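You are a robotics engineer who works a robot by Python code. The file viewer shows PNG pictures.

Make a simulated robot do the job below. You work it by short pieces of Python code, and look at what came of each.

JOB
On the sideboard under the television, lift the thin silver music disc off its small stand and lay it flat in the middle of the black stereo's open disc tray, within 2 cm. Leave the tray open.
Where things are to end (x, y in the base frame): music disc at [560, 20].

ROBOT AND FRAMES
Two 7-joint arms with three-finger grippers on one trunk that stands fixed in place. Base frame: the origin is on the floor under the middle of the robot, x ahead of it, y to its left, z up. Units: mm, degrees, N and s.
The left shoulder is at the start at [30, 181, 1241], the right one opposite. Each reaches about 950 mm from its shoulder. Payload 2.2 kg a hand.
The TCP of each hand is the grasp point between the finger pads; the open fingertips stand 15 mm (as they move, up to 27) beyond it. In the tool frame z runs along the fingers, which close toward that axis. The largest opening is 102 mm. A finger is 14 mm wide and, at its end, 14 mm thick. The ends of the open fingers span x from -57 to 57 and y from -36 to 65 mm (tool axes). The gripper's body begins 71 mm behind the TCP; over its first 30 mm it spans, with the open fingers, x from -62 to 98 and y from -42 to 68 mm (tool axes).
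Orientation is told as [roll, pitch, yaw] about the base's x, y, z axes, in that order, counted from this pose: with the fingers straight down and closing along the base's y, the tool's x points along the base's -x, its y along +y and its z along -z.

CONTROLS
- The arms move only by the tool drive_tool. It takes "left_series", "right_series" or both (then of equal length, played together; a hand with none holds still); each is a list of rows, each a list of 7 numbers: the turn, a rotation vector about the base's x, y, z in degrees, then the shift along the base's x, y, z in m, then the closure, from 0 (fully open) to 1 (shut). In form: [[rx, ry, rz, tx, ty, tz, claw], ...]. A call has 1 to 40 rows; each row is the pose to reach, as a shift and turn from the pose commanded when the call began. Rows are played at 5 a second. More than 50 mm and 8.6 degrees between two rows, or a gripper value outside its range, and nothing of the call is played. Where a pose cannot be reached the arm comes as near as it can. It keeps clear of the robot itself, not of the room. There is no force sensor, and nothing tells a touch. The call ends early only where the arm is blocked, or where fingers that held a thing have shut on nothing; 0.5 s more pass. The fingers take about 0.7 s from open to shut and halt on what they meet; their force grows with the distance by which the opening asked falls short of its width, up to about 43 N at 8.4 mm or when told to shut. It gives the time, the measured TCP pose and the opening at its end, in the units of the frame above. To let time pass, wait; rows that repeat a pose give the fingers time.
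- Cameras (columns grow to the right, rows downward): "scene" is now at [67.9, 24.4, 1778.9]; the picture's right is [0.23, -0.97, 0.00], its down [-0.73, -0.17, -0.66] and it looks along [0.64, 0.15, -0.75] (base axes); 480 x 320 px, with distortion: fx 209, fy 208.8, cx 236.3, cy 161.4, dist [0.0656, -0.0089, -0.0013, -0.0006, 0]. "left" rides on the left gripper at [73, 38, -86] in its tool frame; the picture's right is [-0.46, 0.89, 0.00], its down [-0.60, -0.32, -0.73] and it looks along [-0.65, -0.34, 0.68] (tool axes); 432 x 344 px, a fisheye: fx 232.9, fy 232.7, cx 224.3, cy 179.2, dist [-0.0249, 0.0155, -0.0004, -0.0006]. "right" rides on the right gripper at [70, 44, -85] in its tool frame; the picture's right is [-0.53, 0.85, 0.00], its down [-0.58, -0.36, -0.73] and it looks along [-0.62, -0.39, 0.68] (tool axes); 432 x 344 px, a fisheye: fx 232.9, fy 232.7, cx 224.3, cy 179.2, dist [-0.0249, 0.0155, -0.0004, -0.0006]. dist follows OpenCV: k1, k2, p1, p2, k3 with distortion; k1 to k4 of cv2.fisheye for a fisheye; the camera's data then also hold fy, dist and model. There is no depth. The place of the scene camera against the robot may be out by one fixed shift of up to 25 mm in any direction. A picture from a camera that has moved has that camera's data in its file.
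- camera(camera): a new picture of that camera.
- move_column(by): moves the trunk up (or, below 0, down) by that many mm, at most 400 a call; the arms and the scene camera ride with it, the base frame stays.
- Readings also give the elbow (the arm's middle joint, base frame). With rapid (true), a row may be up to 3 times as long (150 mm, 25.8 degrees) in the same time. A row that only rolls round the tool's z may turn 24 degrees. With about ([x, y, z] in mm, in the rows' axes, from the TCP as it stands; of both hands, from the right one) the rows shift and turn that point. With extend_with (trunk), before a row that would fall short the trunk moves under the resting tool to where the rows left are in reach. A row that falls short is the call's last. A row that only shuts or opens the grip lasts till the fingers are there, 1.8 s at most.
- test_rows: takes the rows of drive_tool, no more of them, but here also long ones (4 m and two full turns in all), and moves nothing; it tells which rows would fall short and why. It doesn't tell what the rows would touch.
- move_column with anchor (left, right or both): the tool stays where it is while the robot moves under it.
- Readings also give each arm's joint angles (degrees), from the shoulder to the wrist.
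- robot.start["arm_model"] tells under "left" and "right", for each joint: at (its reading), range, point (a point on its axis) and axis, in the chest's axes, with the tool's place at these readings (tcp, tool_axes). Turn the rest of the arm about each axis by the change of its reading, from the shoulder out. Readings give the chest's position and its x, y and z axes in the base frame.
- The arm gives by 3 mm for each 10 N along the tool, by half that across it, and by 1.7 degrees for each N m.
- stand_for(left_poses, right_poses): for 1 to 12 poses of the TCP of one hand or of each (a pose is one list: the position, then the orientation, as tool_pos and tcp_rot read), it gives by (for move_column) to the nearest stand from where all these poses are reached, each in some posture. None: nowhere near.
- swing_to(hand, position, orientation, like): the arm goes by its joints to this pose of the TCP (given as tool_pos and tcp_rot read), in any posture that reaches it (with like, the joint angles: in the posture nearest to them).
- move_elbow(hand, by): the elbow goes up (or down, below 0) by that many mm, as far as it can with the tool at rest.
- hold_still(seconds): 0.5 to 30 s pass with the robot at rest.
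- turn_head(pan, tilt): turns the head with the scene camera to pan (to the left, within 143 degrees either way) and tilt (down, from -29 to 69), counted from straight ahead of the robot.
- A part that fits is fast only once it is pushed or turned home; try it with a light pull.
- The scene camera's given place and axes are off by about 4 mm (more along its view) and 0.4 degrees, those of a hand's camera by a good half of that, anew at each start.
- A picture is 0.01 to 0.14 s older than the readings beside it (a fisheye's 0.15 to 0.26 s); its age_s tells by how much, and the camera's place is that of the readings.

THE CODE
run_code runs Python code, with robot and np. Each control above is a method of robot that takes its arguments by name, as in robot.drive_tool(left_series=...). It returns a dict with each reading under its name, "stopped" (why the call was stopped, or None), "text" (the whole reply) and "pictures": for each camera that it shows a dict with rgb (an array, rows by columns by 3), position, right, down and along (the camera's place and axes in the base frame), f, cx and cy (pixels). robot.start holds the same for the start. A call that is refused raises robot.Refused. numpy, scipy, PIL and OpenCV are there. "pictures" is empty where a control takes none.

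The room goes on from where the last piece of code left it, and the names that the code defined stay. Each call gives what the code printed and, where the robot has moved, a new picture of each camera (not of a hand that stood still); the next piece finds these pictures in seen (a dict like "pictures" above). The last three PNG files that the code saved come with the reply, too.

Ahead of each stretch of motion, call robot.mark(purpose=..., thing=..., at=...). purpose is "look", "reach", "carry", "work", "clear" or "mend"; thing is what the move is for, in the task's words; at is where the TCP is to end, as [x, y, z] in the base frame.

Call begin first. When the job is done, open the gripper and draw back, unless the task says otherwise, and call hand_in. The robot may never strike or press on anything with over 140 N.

Request:
begin()

```text
The code runs in /workdir/runs/start0.
time: 0.0
left_tool_pos: [435.6, 493.9, 1140.3]
left_tcp_rot: [-0.1, 0.0, 0.0]
left_finger_gap: 99.9
left_joint angles: [31.6, 14.5, 4.5, 96.7, -20.8, 55.2, -21.0]
left_elbow: [155.3, 370.9, 1540.0]
right_tool_pos: [491.2, -55.2, 1162.7]
right_tcp_rot: [0.0, 0.1, -0.1]
right_finger_gap: 99.8
right_joint angles: [-20.3, 15.9, 24.4, 90.3, -22.2, 58.4, 33.5]
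right_elbow: [221.8, -217.6, 1546.0]
trunk travel left (down, up): [-325.0, 215.0]
chest position: [2.8, 1.1, 1238.9]
chest axes: [[1.0, 0.0, -0.0027], [0.0, 1.0, -0.0013], [0.0027, 0.0013, 1.0]]
head pan, tilt: [13.4, 48.6]
at 0 s; pictures: scene, right, left
```

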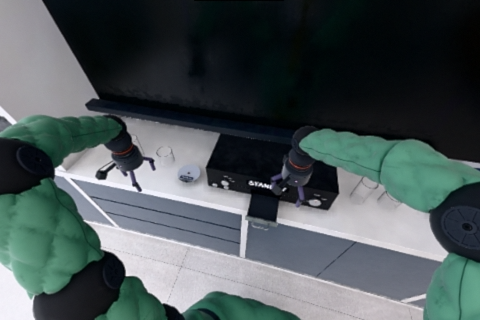

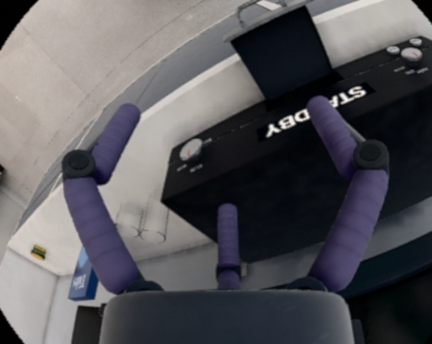

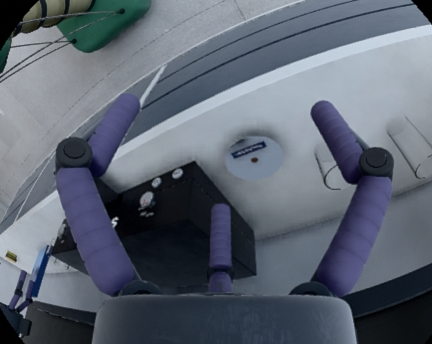

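```python
import cv2, json
from PIL import Image
st=robot.start
print(st.keys())
for k,v in st.items():
    if k not in('pictures','text'): print(k, v)
for c,p in st['pictures'].items():
    print(c,{k:v for k,v in p.items() if k!='rgb'})
def save(p,name,box=None,s=3):
    im=Image.fromarray(p['rgb'] if isinstance(p,dict) else p)
    if box: im=im.crop(box)
    im=im.resize((int(im.width*s),int(im.height*s)),Image.BICUBIC); im.save(name)
save(st['pictures']['scene'],'a.png',(130,110,370,260),5)
save(st['pictures']['left'],'b.png',None,3)
save(st['pictures']['right'],'c.png',None,3)
```

```text
dict_keys(['stopped', 'text', 'time', 'left_tool_pos', 'left_tcp_rot', 'left_finger_gap', 'left_joint angles', 'left_elbow', 'right_tool_pos', 'right_tcp_rot', 'right_finger_gap', 'right_joint angles', 'right_elbow', 'trunk travel left (down, up)', 'chest position', 'chest axes', 'head pan, tilt', 'pictures', 'arm_model'])
stopped None
time 0.0
left_tool_pos [435.6, 493.9, 1140.3]
left_tcp_rot [-0.1, 0.0, 0.0]
left_finger_gap 99.9
left_joint angles [31.6, 14.5, 4.5, 96.7, -20.8, 55.2, -21.0]
left_elbow [155.3, 370.9, 1540.0]
right_tool_pos [491.2, -55.2, 1162.7]
right_tcp_rot [0.0, 0.1, -0.1]
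right_finger_gap 99.8
right_joint angles [-20.3, 15.9, 24.4, 90.3, -22.2, 58.4, 33.5]
right_elbow [221.8, -217.6, 1546.0]
trunk travel left (down, up) [-325.0, 215.0]
chest position [2.8, 1.1, 1238.9]
chest axes [[1.0, 0.0, -0.0027], [0.0, 1.0, -0.0013], [0.0027, 0.0013, 1.0]]
head pan, tilt [13.4, 48.6]
arm_model {'left': {'at': [31.6, 14.55, 4.51, 96.67, -20.78, 55.18, -21.02], 'range': [[-129.0, 129.0], [-84.0, 118.0], [-26.0, 95.0], [2.0, 147.0], [-164.0, 164.0], [-115.0, 115.0], [-172.0, 172.0]], 'point': [[27.0, 122.4, -155.8], [26.6, 179.6, 1.7], [66.2, 264.7, 163.6], [148.5, 368.7, 301.1], [247.5, 421.2, 267.7], [428.2, 490.6, 134.4], [428.5, 490.7, 64.4]], 'axis': [[-0.0026, 0.3417, 0.9398], [-0.5231, 0.8005, -0.2925], [-0.5231, 0.8005, -0.2925], [-0.5231, 0.8005, -0.2925], [-0.7689, -0.2953, 0.5671], [-0.3587, 0.9335, -0.0002], [-0.0046, -0.0015, 1.0]], 'slides': [False, False, False, False, False, False, False], 'tcp': [429.2, 490.9, -94.1], 'tool_axes': [[-1.0, 0.0, -0.0046], [0.0, 1.0, 0.0015], [0.0046, 0.0015, -1.0]]}, 'right': {'at': [-20.28, 15.93, 24.4, 90.34, -22.18, 58.44, 33.48], 'range': [[-129.0, 129.0], [-84.0, 118.0], [-26.0, 95.0], [2.0, 147.0], [-164.0, 164.0], [-115.0, 115.0], [-172.0, 172.0]], 'point': [[27.0, -125.2, -156.1], [26.6, -182.9, 1.2], [74.3, -228.1, 176.5], [214.8, -219.9, 305.7], [316.8, -169.6, 278.3], [484.3, -58.9, 156.2], [484.6, -58.8, 86.2]], 'axis': [[0.0026, 0.3441, -0.9389], [-0.3475, 0.8807, 0.3218], [-0.3475, 0.8807, 0.3218], [-0.3475, 0.8807, 0.3218], [0.7129, 0.4711, -0.5194], [-0.5518, 0.834, -0.0009], [0.0044, 0.0019, -1.0]], 'slides': [False, False, False, False, False, False, False], 'tcp': [485.3, -58.5, -72.3], 'tool_axes': [[-1.0, -0.0001, -0.0044], [-0.0001, 1.0, 0.0018], [0.0044, 0.0019, -1.0]]}}
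scene {'position': array([  67.9,   24.4, 1778.9]), 'right': array([ 2.317e-01, -9.728e-01,  6.000e-04]), 'down': array([-0.732 , -0.1748, -0.6585]), 'along': array([ 0.6407,  0.1521, -0.7526]), 'f': 209.0, 'cx': 236.3, 'cy': 161.4, 'fy': 208.8, 'dist': array([ 0.0656, -0.0089, -0.0013, -0.0006,  0.    ]), 'model': 'radial', 'age_s': 0.049}
right {'position': array([ 423. ,  -11.2, 1250.3]), 'right': array([ 0.5343,  0.8453, -0.0017]), 'down': array([ 0.5785, -0.3642,  0.7299]), 'along': array([ 0.6163, -0.3909, -0.6836]), 'f': 232.9, 'cx': 224.3, 'cy': 179.2, 'fy': 232.7, 'dist': array([-0.0249,  0.0155, -0.0004, -0.0006]), 'model': 'fisheye', 'age_s': 0.244}
left {'position': array([ 364.4,  532.4, 1226.8]), 'right': array([ 0.4647,  0.8854, -0.0022]), 'down': array([ 0.6049, -0.3157,  0.731 ]), 'along': array([ 0.6466, -0.3411, -0.6823]), 'f': 232.9, 'cx': 224.3, 'cy': 179.2, 'fy': 232.7, 'dist': array([-0.0249,  0.0155, -0.0004, -0.0006]), 'model': 'fisheye', 'age_s': 0.248}
at 0 s; pictures: a.png, b.png, c.png
```

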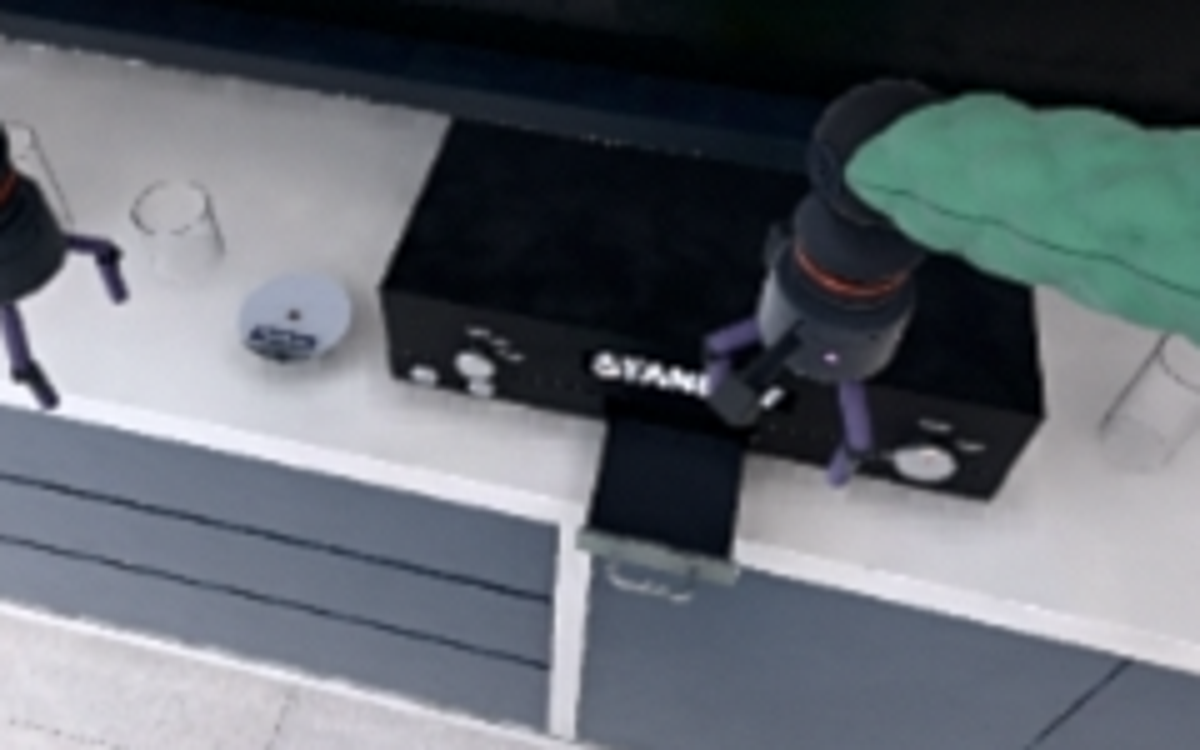

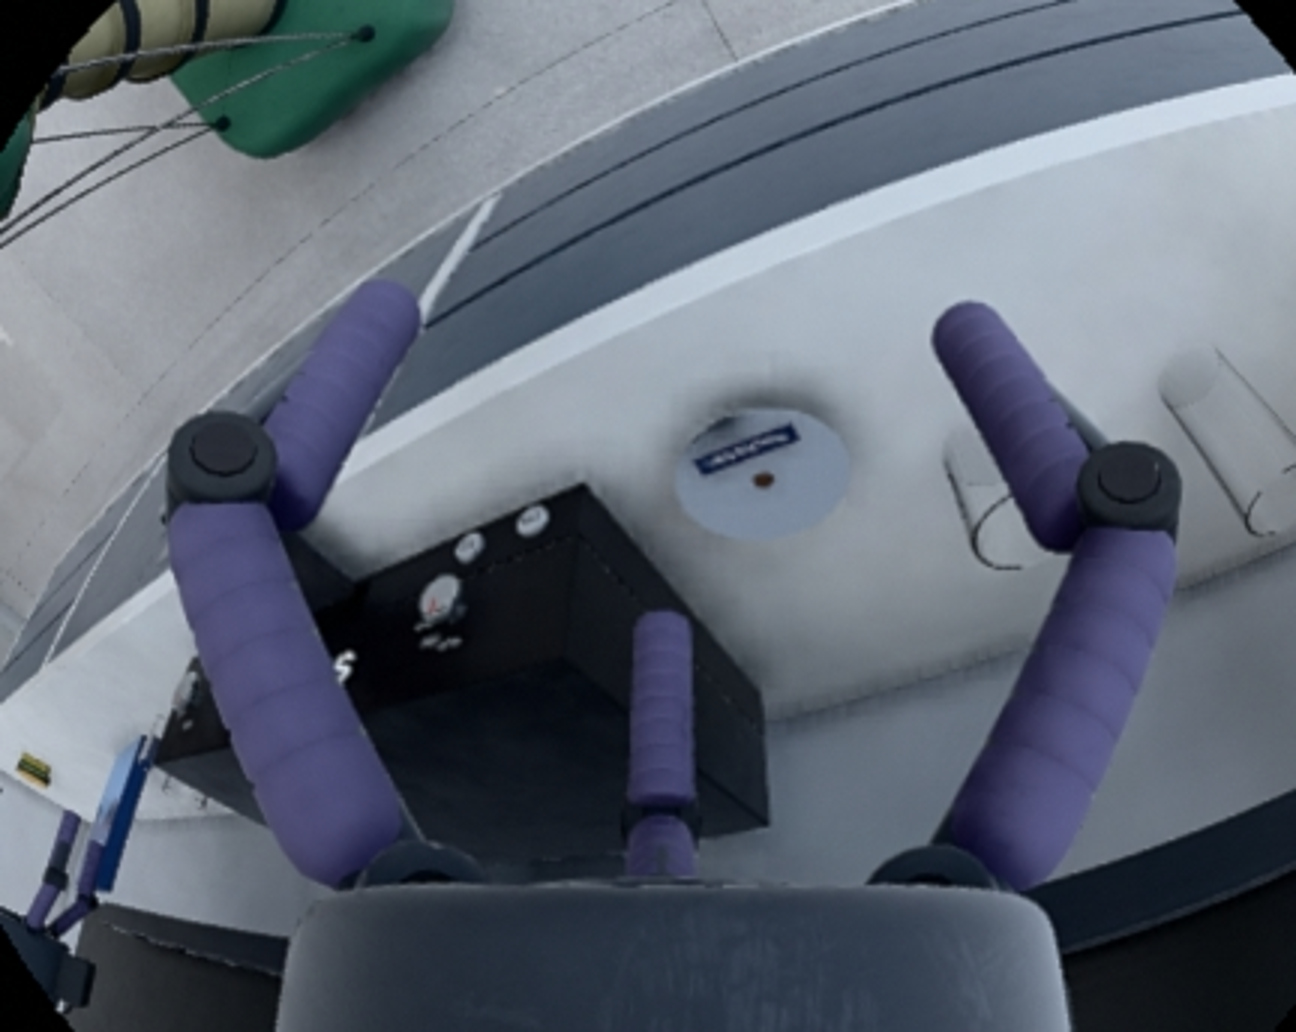

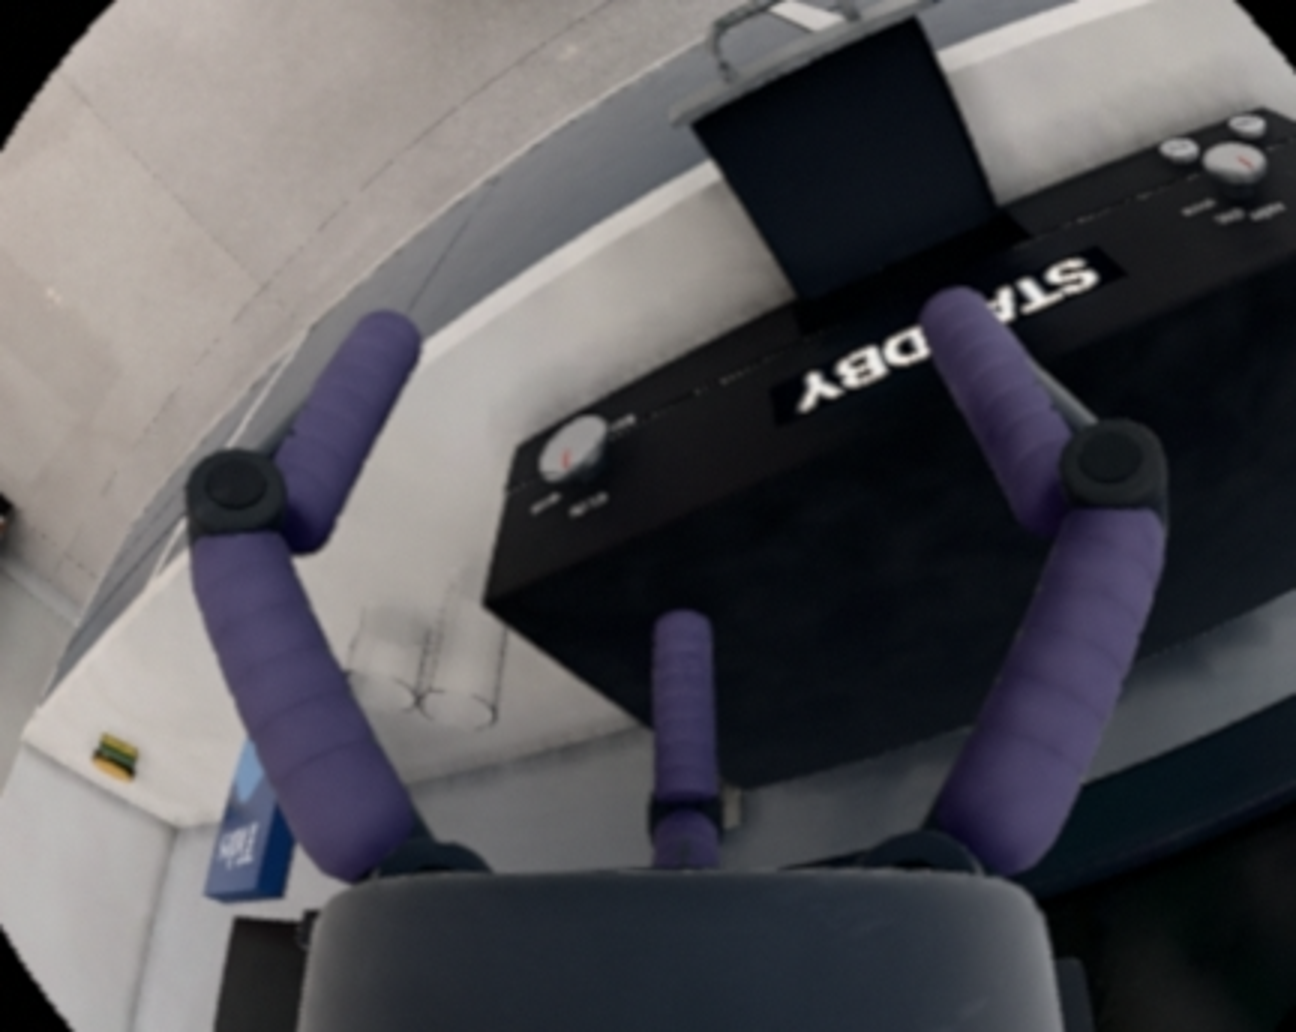

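```python
def KD(p):
    return np.array([[p['f'],0,p['cx']],[0,p['fy'],p['cy']],[0,0,1]]), np.array(p['dist'],float)
def Rm(p):
    R=np.stack([p['right'],p['down'],p['along']],1); u,s,vt=np.linalg.svd(R); return u@vt
def ray(p,uv):
    K,D=KD(p); a=np.array(uv,float).reshape(-1,1,2)
    n=(cv2.fisheye.undistortPoints(a,K,D) if p['model']=='fisheye' else cv2.undistortPoints(a,K,D)).reshape(-1,2)
    d=np.c_[n,np.ones(len(n))]@Rm(p).T; d/=np.linalg.norm(d,axis=1)[:,None]
    return d[0] if len(d)==1 else d
def proj(p,X):
    K,D=KD(p); X=np.array(X,float).reshape(-1,3); c=(X-p['position'])@Rm(p)
    if p['model']=='fisheye':
        r=np.hypot(c[:,0],c[:,1]); th=np.arctan2(r,c[:,2]); td=th*(1+D[0]*th**2+D[1]*th**4+D[2]*th**6+D[3]*th**8)
        o=np.c_[K[0,0]*td*c[:,0]/r+K[0,2],K[1,1]*td*c[:,1]/r+K[1,2]]
    else: o=cv2.projectPoints(c.reshape(-1,1,3),np.zeros(3),np.zeros(3),K,D)[0].reshape(-1,2)
    return o[0] if len(o)==1 else o
def tri(obs):
    A=np.zeros((3,3));b=np.zeros(3)
    for p,uv in obs:
        d=ray(p,uv);M=np.eye(3)-np.outer(d,d);A+=M;b+=M@p['position']
    X=np.linalg.solve(A,b)
    return X.round(1),[round(float(np.linalg.norm(np.cross(X-p['position'],ray(p,uv)))),1) for p,uv in obs]
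def onz(p,uv,z):
    d=ray(p,uv); return p['position']+d*((z-p['position'][2])/d[...,2])[...,None]
def avg(cam,n=6):
    ps=[robot.camera(camera=cam)['pictures'][cam] for i in range(n)]
    p=dict(ps[-1]); p['f32']=np.mean([q['rgb'].astype(float) for q in ps],0); p['rgb']=p['f32'].round().astype(np.uint8); return p
S0=avg('scene');L0=avg('left');R0=avg('right')
print('disc',tri([(S0,(130+294/5-.5,110+315/5-.5)),(L0,(764/3-.5,480/3-.5))]))
print('stereo top FL',tri([(S0,(130+381/5-.5,110+287/5-.5)),(L0,(567/3-.5,660/3-.5))]))
print('stereo bot FL',tri([(S0,(130+393/5-.5,110+378/5-.5)),(L0,(584/3-.5,483/3-.5)),(R0,(1265/3-.5,108/3-.5))]))
print('stereo top FR',tri([(S0,(130+1044/5-.5,110+416/5-.5)),(R0,(484/3-.5,603/3-.5))]))
print('stereo bot FR',tri([(S0,(130+992/5-.5,110+499/5-.5)),(R0,(517/3-.5,445/3-.5))]))
print('tray FL',tri([(S0,(130+585/5-.5,110+528/5-.5)),(R0,(917/3-.5,16/3-.5))]))
print('tray FR',tri([(S0,(130+731/5-.5,110+561/5-.5)),(R0,(692/3-.5,124/3-.5))]))
def gam(p,g=0.5): return (255*(p.get('f32',p['rgb'])/255.)**g).astype(np.uint8)
save(S0,'a.png',(165,150,215,200),18)
save(L0,'b.png',(214,115,294,195),12)
save(gam(R0,.45),'c.png',(210,0,370,130),7)
```

```text
disc (array([685.5, 438.6, 876. ]), [9.7, 9.7])
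stereo top FL (array([ 651.1,  312.7, 1002.9]), [7.3, 7.3])
stereo bot FL (array([639.5, 315.6, 858.1]), [12.2, 6.5, 5.7])
stereo top FR (array([ 649.1, -288.8,  997.2]), [8.9, 8.9])
stereo bot FR (array([ 639.6, -283.7,  862.3]), [11.3, 11.3])
tray FL (array([489.6,  74.9, 935. ]), [5.3, 5.3])
tray FR (array([482.4, -43.3, 955.1]), [2.6, 2.6])
at 0 s; pictures: a.png, b.png, c.png
```

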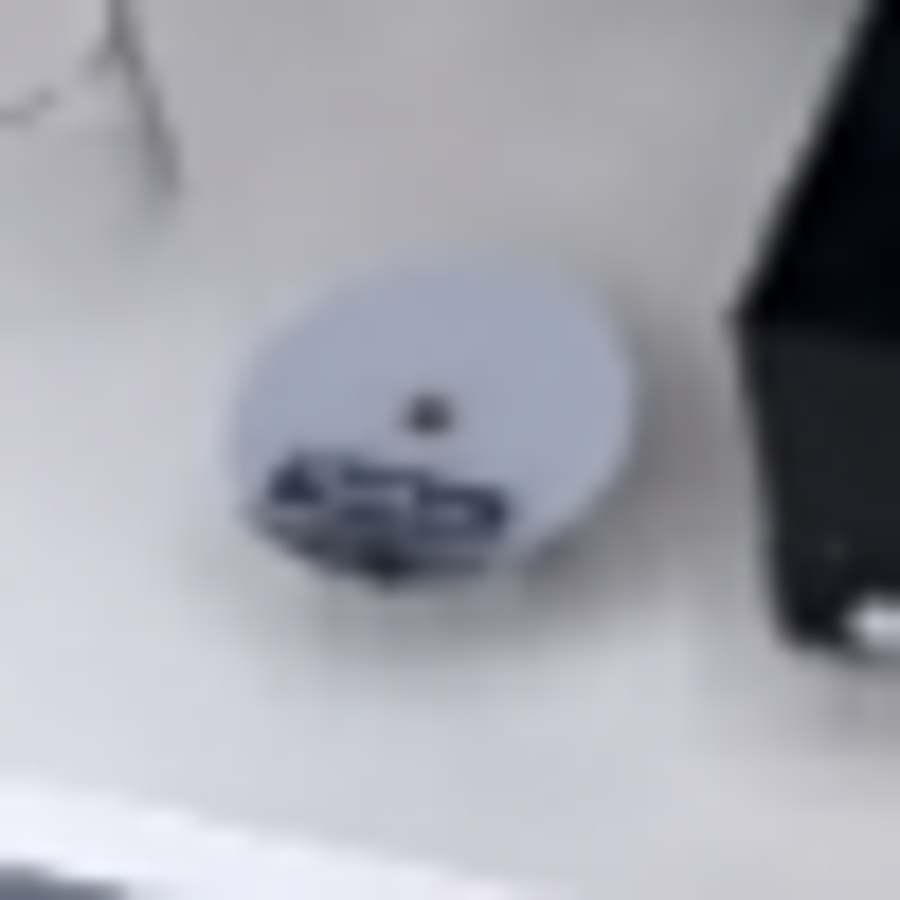

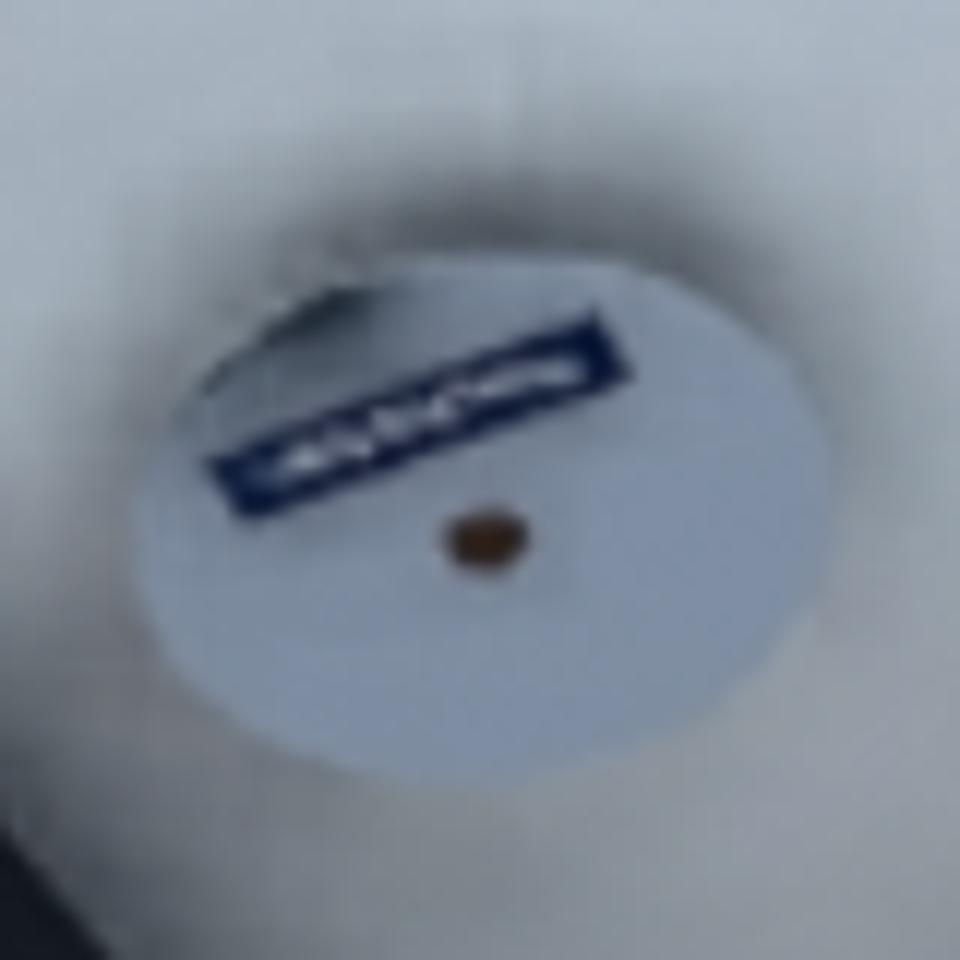

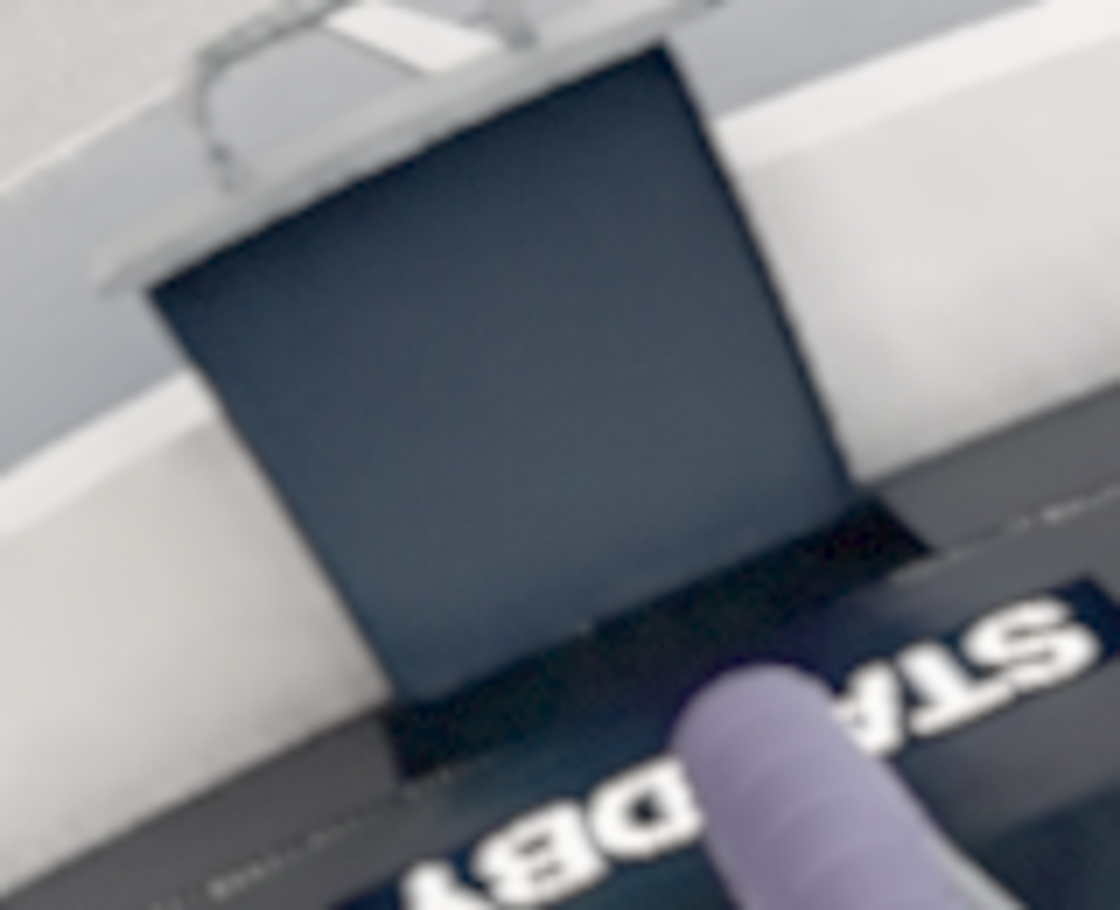

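```python
from PIL import ImageDraw
def grid(p,name,box,s,g=1.0,step=10,pts=None,lines=None):
    a=gam(p,g); im=Image.fromarray(a).crop(box); im=im.resize((im.width*s,im.height*s),Image.BICUBIC)
    d=ImageDraw.Draw(im)
    f=lambda u,v:((u+.5-box[0])*s,(v+.5-box[1])*s)
    if step:
      for u in range((box[0]//step+1)*step,box[2],step):
        d.text((f(u,0)[0]-8,0),str(u),fill=(255,255,0))
        for v in range((box[1]//step+1)*step,box[3],step):
            x,y=f(u,v); d.ellipse((x-1,y-1,x+1,y+1),fill=(255,255,0))
      for v in range((box[1]//step+1)*step,box[3],step): d.text((0,f(0,v)[1]-5),str(v),fill=(255,255,0))
    if pts is not None:
        for u,v in np.array(pts).reshape(-1,2):
            x,y=f(u,v); d.ellipse((x-1.5,y-1.5,x+1.5,y+1.5),fill=(255,0,0))
    if lines is not None:
        for l in lines: d.line([f(u,v) for u,v in l],fill=(255,0,0),width=1)
    im.save(name)
grid(S0,'a.png',(230,175,300,240),15,0.5)
grid(L0,'b.png',(40,140,280,290),5,0.5)
grid(R0,'c.png',(140,0,432,220),4,0.5)
```

```text
at 0 s; pictures: a.png, b.png, c.png
```

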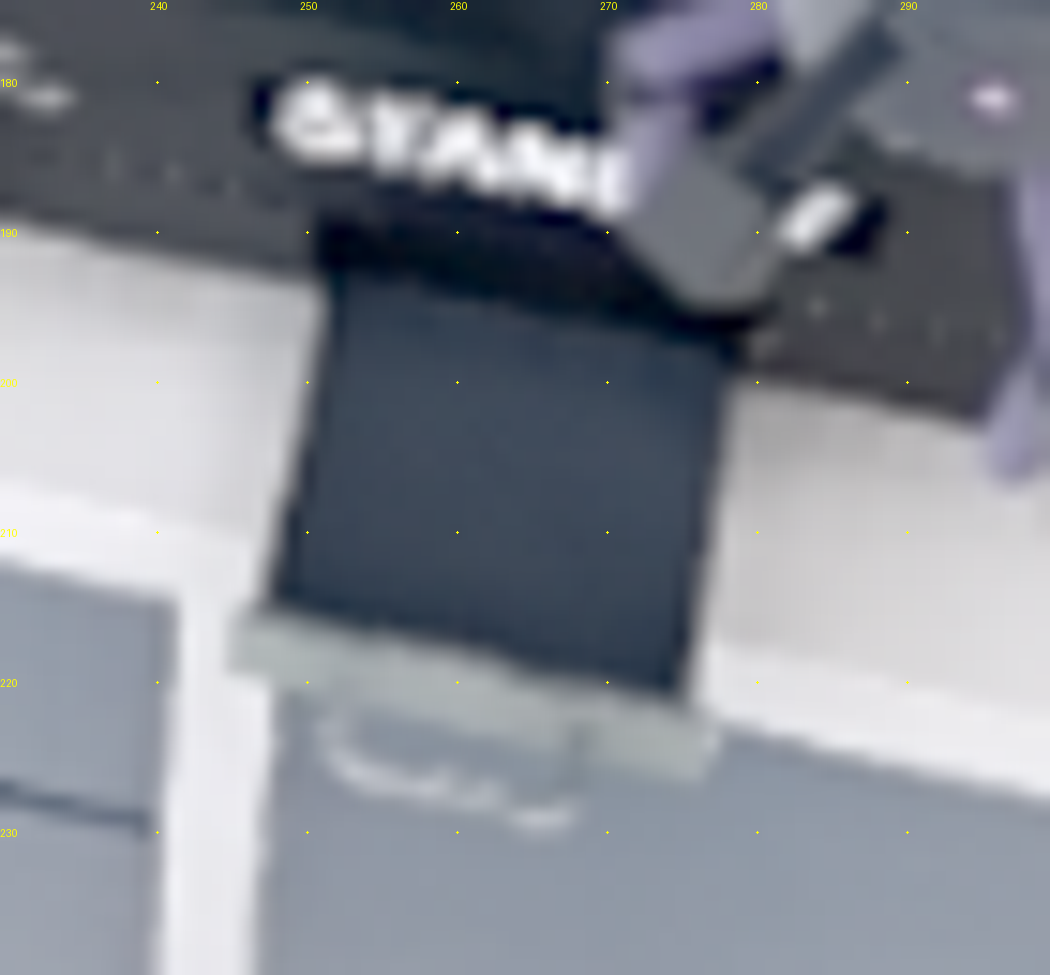

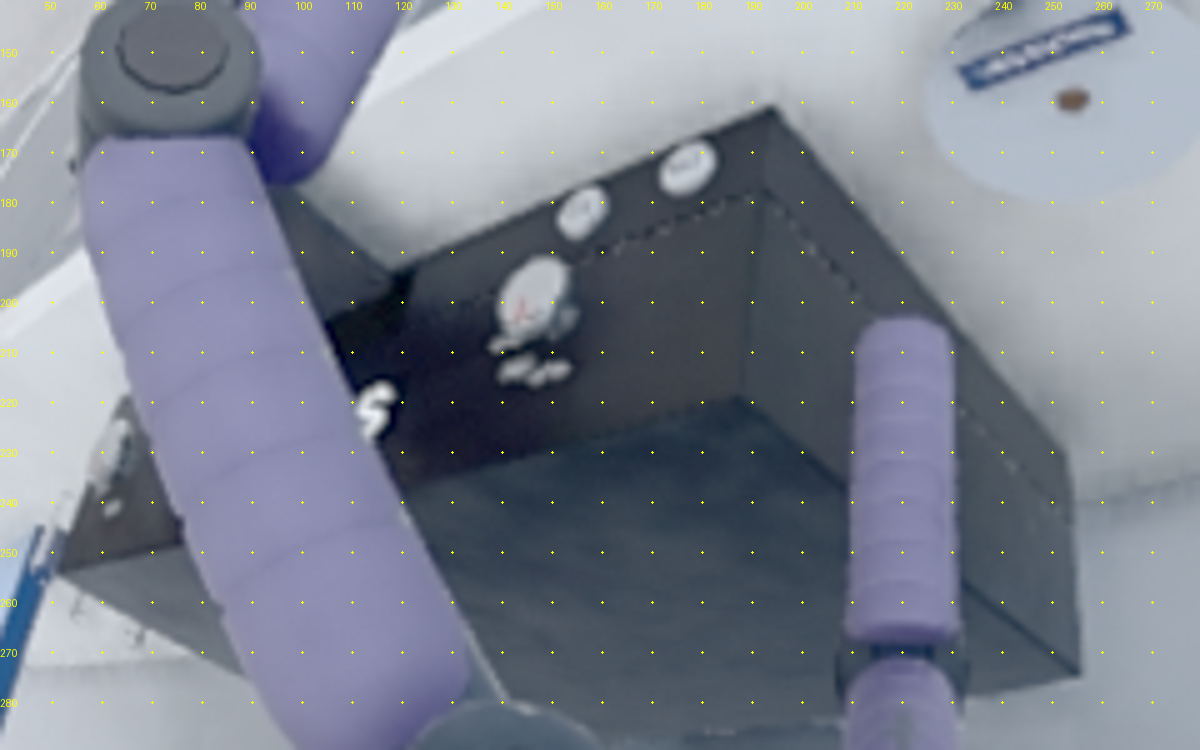

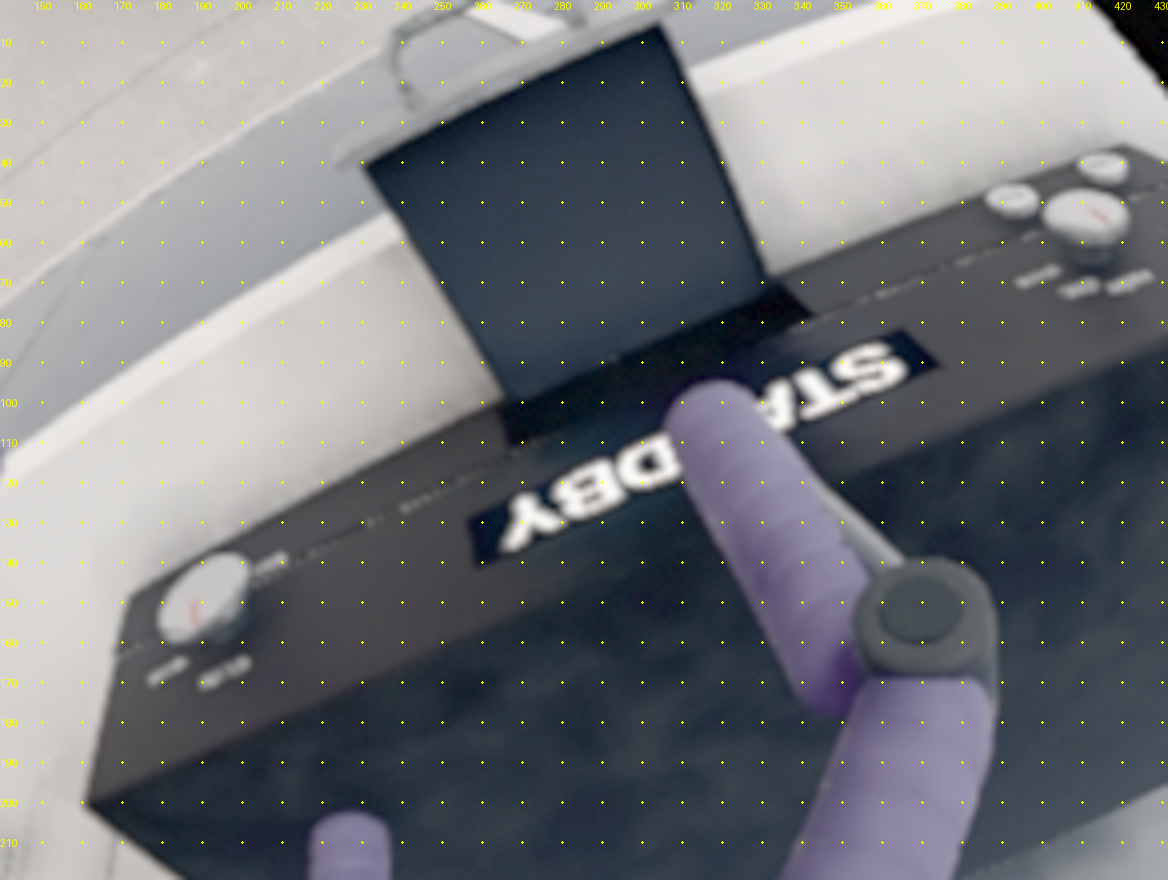

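```python
from scipy.optimize import least_squares
from scipy.spatial.transform import Rotation as Ro
s5=lambda x,y:(130+x/5-.5,110+y/5-.5)
OBS={
'disc':{'S':(165+427/18-.5,150+414/18-.5),'L':(214+486/12-.5,115+540/12-.5)},
'tFL':{'S':s5(381,287),'L':(187.3,218.8)},
'bFL':{'S':s5(393,378),'L':(194.2,160.6),'R':(421,35.2)},
'tFR':{'S':s5(1044,416),'R':(160.8,200.3),'L':(50.3,253.8)},
'bFR':{'S':s5(992,499),'R':(171.7,148.2),'L':(63.5,219.5)},
'tBL':{'S':s5(452,118),'L':(255.8,274.5)},
'b1':{'S':s5(424,374),'L':(177,173),'R':(415,41.3)},
'b2':{'S':s5(482,387),'L':(156,182),'R':(392.5,49.5)},
'k1':{'S':s5(473,364),'L':(146,198.7),'R':(411,53.5)},
'k2':{'S':s5(925,463),'R':(190.3,148.7),'L':(61.5,229.5)},
'slotTL':{'S':(250.5,189),'R':(343.3,78),'L':(120.5,206.5)},
'trayBL':{'S':(251.3,193.3),'R':(331,70.8),'L':(118.5,196)},
'S':{'S':(250.8,182.5),'L':(114.5,221.3),'R':(357.5,91.5)},
}
C0={'S':S0,'L':L0,'R':R0}
def adj(p,x):
    q=dict(p); R=Ro.from_rotvec(np.radians(x[3:6])).as_matrix()
    q['position']=p['position']+x[:3]
    for k in('right','down','along'): q[k]=R@p[k]
    return q
names=list(OBS)
X0=np.array([tri([(C0[c],uv) for c,uv in OBS[n].items()])[0] for n in names])
def res(x):
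    C={c:adj(C0[c],x[6*i:6*i+6]) for i,c in enumerate('SLR')}
    X=dict(zip(names,x[18:].reshape(-1,3))); r=[]
    for n in names:
        for c,uv in OBS[n].items(): r+=list((proj(C[c],X[n])-uv)/0.5)
    r+=list(x[:3]/14)+list(x[3:6]/.3)+list(x[6:9]/1.7)+list(x[9:12]/.2)+list(x[12:15]/1.7)+list(x[15:18]/.2)
    r+=[(X['tFL'][2]-X['tFR'][2]),(X['tFL'][2]-X['tBL'][2]),(X['bFL'][2]-X['bFR'][2])]+list(X['tFL'][:2]-X['bFL'][:2])+list(X['tFR'][:2]-X['bFR'][:2])
    return np.array(r)
o=least_squares(res,np.r_[np.zeros(18),X0.ravel()],loss='soft_l1')
print(o.x[:18].round(2).reshape(3,6),np.std(o.fun))
for n,X in zip(names,o.x[18:].reshape(-1,3)): print(n,X.round(1))
CA={c:adj(C0[c],o.x[6*i:6*i+6]) for i,c in enumerate('SLR')}; XA=o.x[:18].reshape(3,6).copy()
for z in (870,880,890):
    print(z,'tray',[onz(CA['R'],uv,z).round(0) for uv in [(331,70.8),(267,100.5),(304.5,5.3),(230.5,40.7)]])
zb=o.x[18:].reshape(-1,3)[2,2]
print('edge',[onz(CA['L'],(u/3,v/3),zb).round(0) for u,v in [(700,297),(1000,168),(450,425)]],[onz(CA['R'],uv,zb).round(0) for uv in [(315,23),(238,57),(170,99)]])
```

```text
[[-14.05   0.96 -10.61   0.02   0.02   0.06]
 [  0.9    0.06  -0.67   0.04   0.1    0.02]
 [ -0.7   -0.07   0.84  -0.04  -0.07   0.06]] 1.5448188200014952
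disc [671.4 439.1 876.8]
tFL [ 635.2  316.8 1003.2]
bFL [634.4 316.8 854.6]
tFR [ 633.6 -281.4 1002.3]
bFR [ 633.3 -282.5  855. ]
tBL [ 932.4  329.9 1003.7]
b1 [629.3 278.2 878.7]
b2 [629.  217.6 879.7]
k1 [613.8 218.  939.7]
k2 [ 614.9 -206.1  926.1]
slotTL [634.1  92.4 901.6]
trayBL [626.3  82.2 874.1]
S [633.3  93.4 953.8]
870 tray [array([629.,  83., 870.]), array([630., -50., 870.]), array([500.,  86., 870.]), array([499., -49., 870.])]
880 tray [array([623.,  80., 880.]), array([625., -49., 880.]), array([498.,  83., 880.]), array([497., -48., 880.])]
890 tray [array([618.,  78., 890.]), array([619., -48., 890.]), array([496.,  81., 890.]), array([495., -47., 890.])]
edge [array([540., 458., 855.]), array([532., 652., 855.]), array([544., 264., 855.])] [array([539.,  93., 855.]), array([535., -55., 855.]), array([ 536., -206.,  855.])]
at 0 s; pictures: none, as the robot has not moved
```

```python
print(np.round(o.fun[:-25].reshape(-1,2)*.5,1).tolist())
E=np.array([(133,530),(165,650),(290,750),(470,783),(650,745),(790,620),(832,480),(790,365),(650,272),(480,252),(340,285),(200,390)])/12+[214-.5,115-.5]
def fitc(P):
    A=np.c_[2*P[:,:2],np.ones(len(P))]; s=np.linalg.lstsq(A,(P[:,:2]**2).sum(1),rcond=None)[0]; r=np.sqrt(s[2]+s[:2]@s[:2]); return s[:2].round(1),round(r,1),(np.linalg.norm(P[:,:2]-s[:2],axis=1)-r).round(1)
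for z in(870,880,890,900): print(z,fitc(onz(CA['L'],E,z)),onz(CA['L'],OBS['disc']['L'],z).round(1))
def ortho(p,z,xr,yr,s,g=1):
    xs=np.arange(xr[1],xr[0],-1/s); ys=np.arange(yr[1],yr[0],-1/s); Y,X=np.meshgrid(ys,xs)
    uv=proj(p,np.c_[X.ravel(),Y.ravel(),np.full(X.size,z)]).reshape(*X.shape,2).astype(np.float32)
    im=Image.fromarray(cv2.remap(gam(p,g),uv[...,0],uv[...,1],cv2.INTER_CUBIC)); d=ImageDraw.Draw(im)
    st=50 if s<3 else 20
    for x in range((xr[0]//st+1)*st,xr[1],st):
        d.text((0,(xr[1]-x)*s-5),str(x),fill=(255,0,0))
        for y in range((yr[0]//st+1)*st,yr[1],st):
            a,b=(yr[1]-y)*s,(xr[1]-x)*s; d.ellipse((a-1,b-1,a+1,b+1),fill=(255,0,0))
    for y in range((yr[0]//st+1)*st,yr[1],st): d.text(((yr[1]-y)*s-8,0),str(y),fill=(255,0,0))
    return im
ortho(CA['L'],855,(450,1000),(150,900),1.5).save('a.png')
ortho(CA['S'],855,(400,1050),(-150,950),1.1).save('b.png')
save(gam(S0,.6),'c.png',None,2.5)
```

```text
[[0.0, 0.4], [0.1, 0.1], [-0.7, 0.2], [-0.2, -0.2], [0.0, 0.0], [0.1, 0.3], [0.0, 0.2], [-0.0, 0.1], [-0.7, 0.2], [0.0, 0.3], [-0.7, 0.4], [0.5, 0.1], [0.1, -0.1], [0.1, -5.9], [-0.1, -4.0], [0.2, 0.4], [0.1, 0.1], [0.0, -0.1], [-0.1, 0.0], [0.0, 0.1], [-0.0, -0.0], [0.4, 0.1], [0.2, 0.2], [0.0, -0.2], [0.2, -0.2], [0.1, -0.0], [-0.1, -0.1], [-0.1, -0.5], [0.1, 0.3], [-0.4, -1.6], [0.5, -0.1], [0.1, -0.0], [-0.0, -0.1], [-0.1, -0.1], [0.2, 0.5], [-0.2, -0.2]]
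870 (array([677.2, 437.5]), np.float64(61.2), array([-0.1,  0.3,  0.3,  0.2,  0.8, -1.5, -0.6,  0.6,  0.7,  0.5,  0.1,
       -1.4])) [677.1 437.3 870. ]
880 (array([668.5, 440.2]), np.float64(59.5), array([-0.1,  0.3,  0.3,  0.2,  0.8, -1.5, -0.6,  0.6,  0.7,  0.5,  0.1,
       -1.3])) [668.4 440.  880. ]
890 (array([659.7, 442.8]), np.float64(57.8), array([-0.1,  0.3,  0.3,  0.2,  0.7, -1.4, -0.5,  0.6,  0.7,  0.5,  0.1,
       -1.3])) [659.6 442.6 890. ]
900 (array([650.9, 445.5]), np.float64(56.1), array([-0.1,  0.2,  0.3,  0.2,  0.7, -1.4, -0.5,  0.6,  0.7,  0.5,  0.1,
       -1.3])) [650.8 445.3 900. ]
at 0 s; pictures: a.png, b.png, c.png
```

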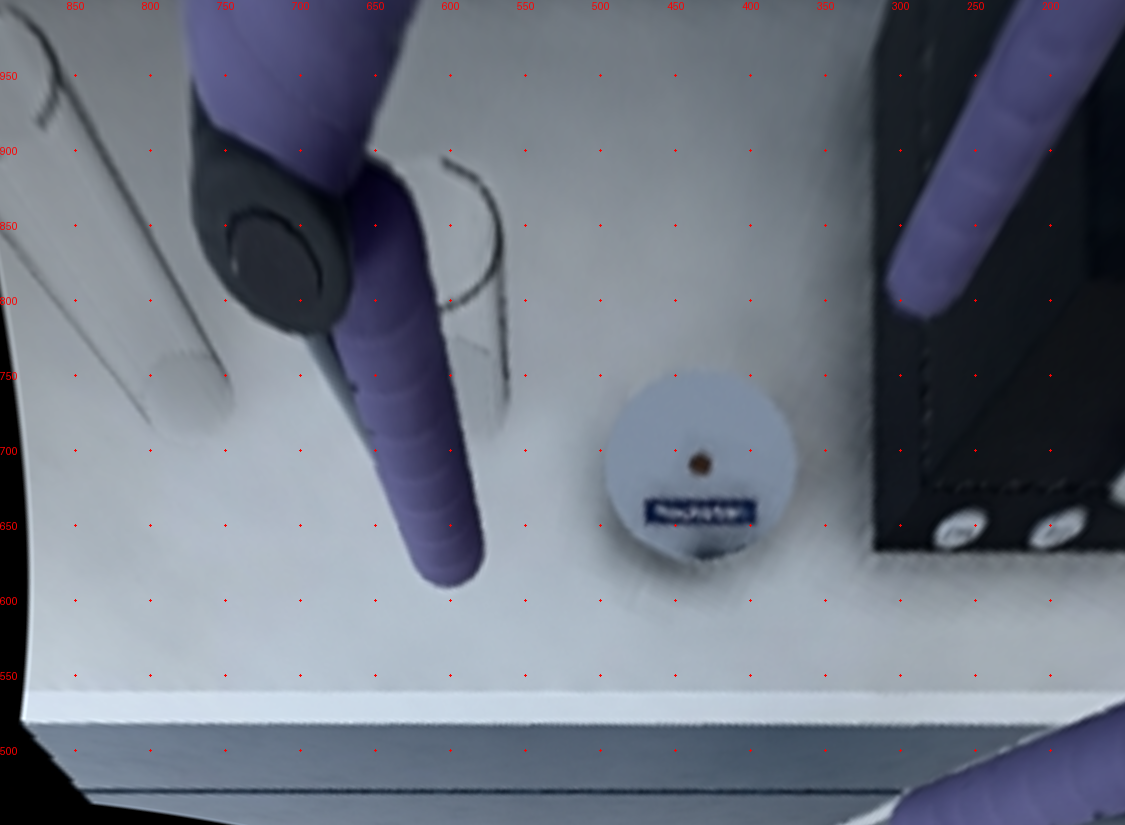

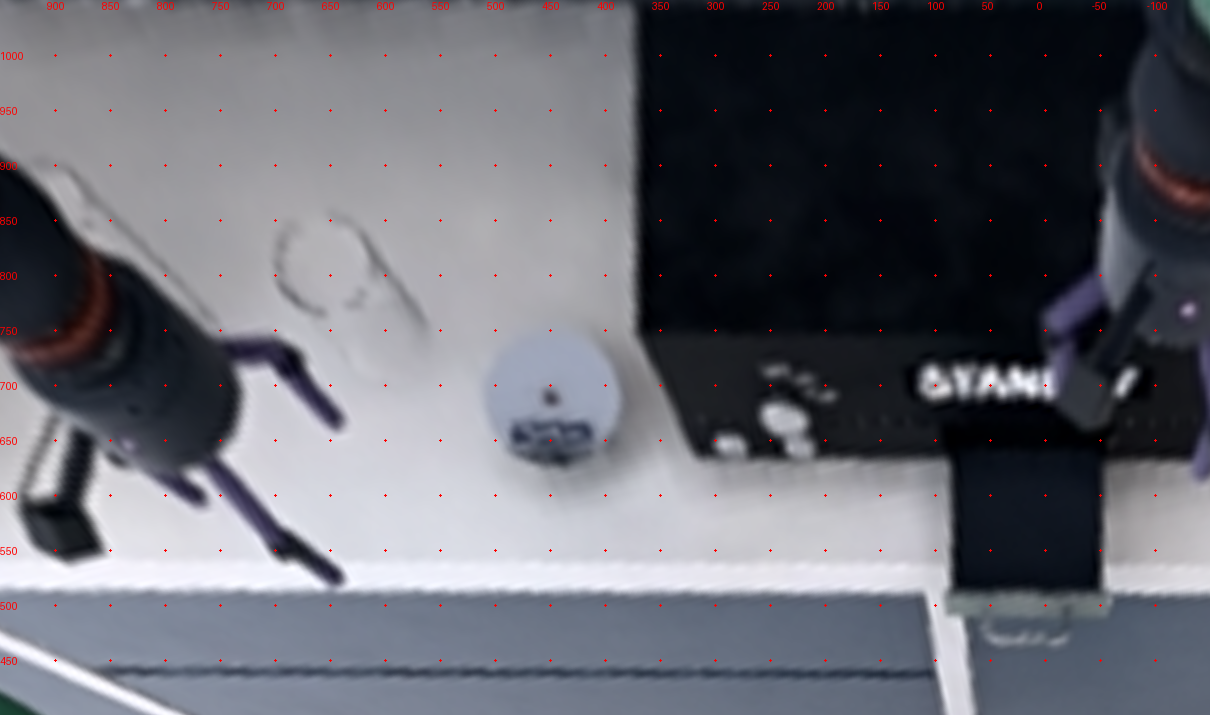

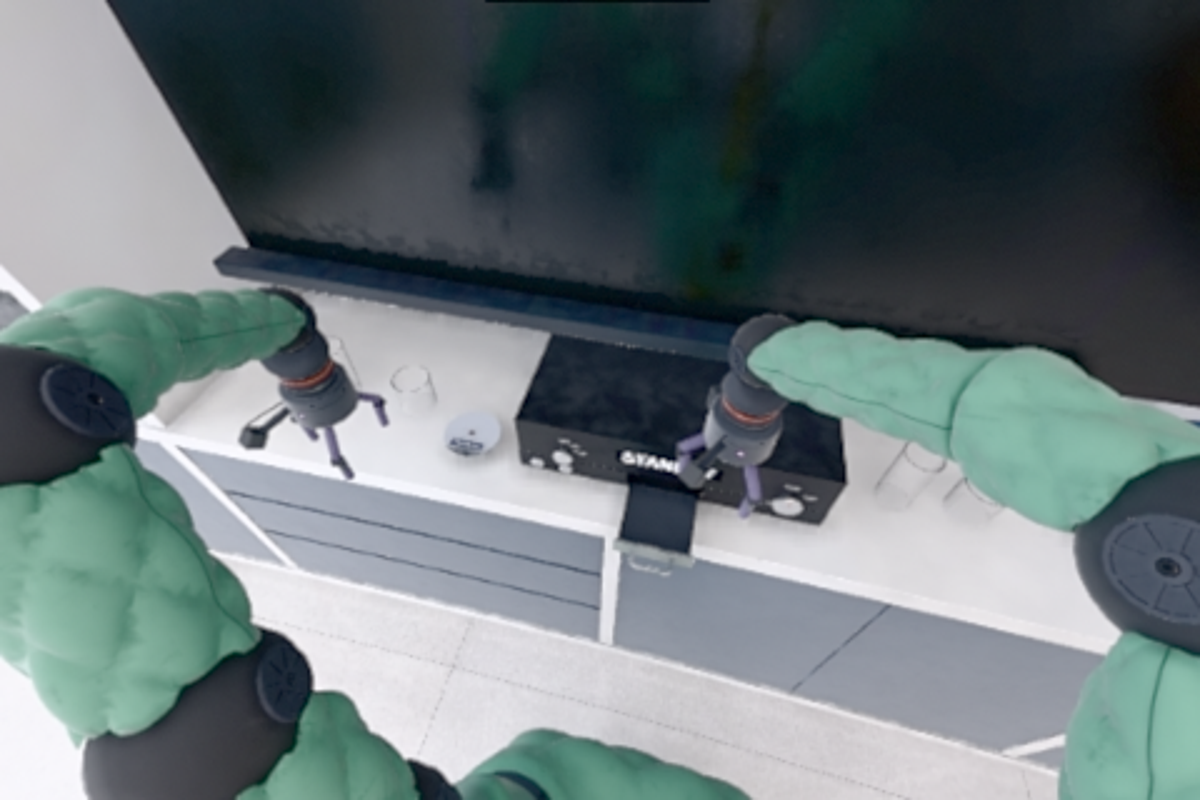

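```python
R00=np.diag([-1.,1,-1])
def Rt(rpy): return Ro.from_euler('xyz',rpy,degrees=True).as_matrix()@R00
def rpy(R): return Ro.from_matrix(R@R00.T).as_euler('xyz',degrees=True)
def fingerview(p,pos,R,ang,s=7,g=.7,off=0):
    rs=np.arange(-20,100,1/s); zs=np.arange(40,-90,-1/s); A,Z=np.meshgrid(rs,zs)
    e=np.array([np.cos(np.radians(ang)),np.sin(np.radians(ang)),0]); n=np.cross([0,0,1],e)
    T=A.reshape(-1,1)*e+Z.reshape(-1,1)*np.array([0,0,1])+off*n
    uv=proj(p,T@R.T+pos).reshape(*A.shape,2).astype(np.float32)
    im=Image.fromarray(cv2.remap(gam(p,g),uv[...,0],uv[...,1],cv2.INTER_CUBIC)); d=ImageDraw.Draw(im)
    for z in range(-80,40,10):
        d.text((0,(40-z)*s-5),str(z),fill=(255,255,0))
        for r in range(-10,100,10):
            a,b=(r+20)*s,(40-z)*s; d.ellipse((a-1,b-1,a+1,b+1),fill=(255,255,0))
    for r in range(-10,100,10): d.text(((r+20)*s-5,0),str(r),fill=(255,255,0))
    return im
P0=np.array(st['left_tool_pos']);Q0=Rt(st['left_tcp_rot'])
print((L0['position']-P0)@Q0, Rm(L0).T@Q0)
fingerview(L0,P0,Q0,90).save('a.png'); fingerview(L0,P0,Q0,-30).save('b.png')
grid(S0,'c.png',(85,105,170,200),11,.5)
```

```text
[ 71.2         38.34897046 -86.5670634 ] [[-4.64747546e-01  8.85442991e-01  6.54613029e-04]
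 [-6.04911231e-01 -3.16963175e-01 -7.30490758e-01]
 [-6.46600433e-01 -3.39889770e-01  6.82922268e-01]]
at 0 s; pictures: a.png, b.png, c.png
```

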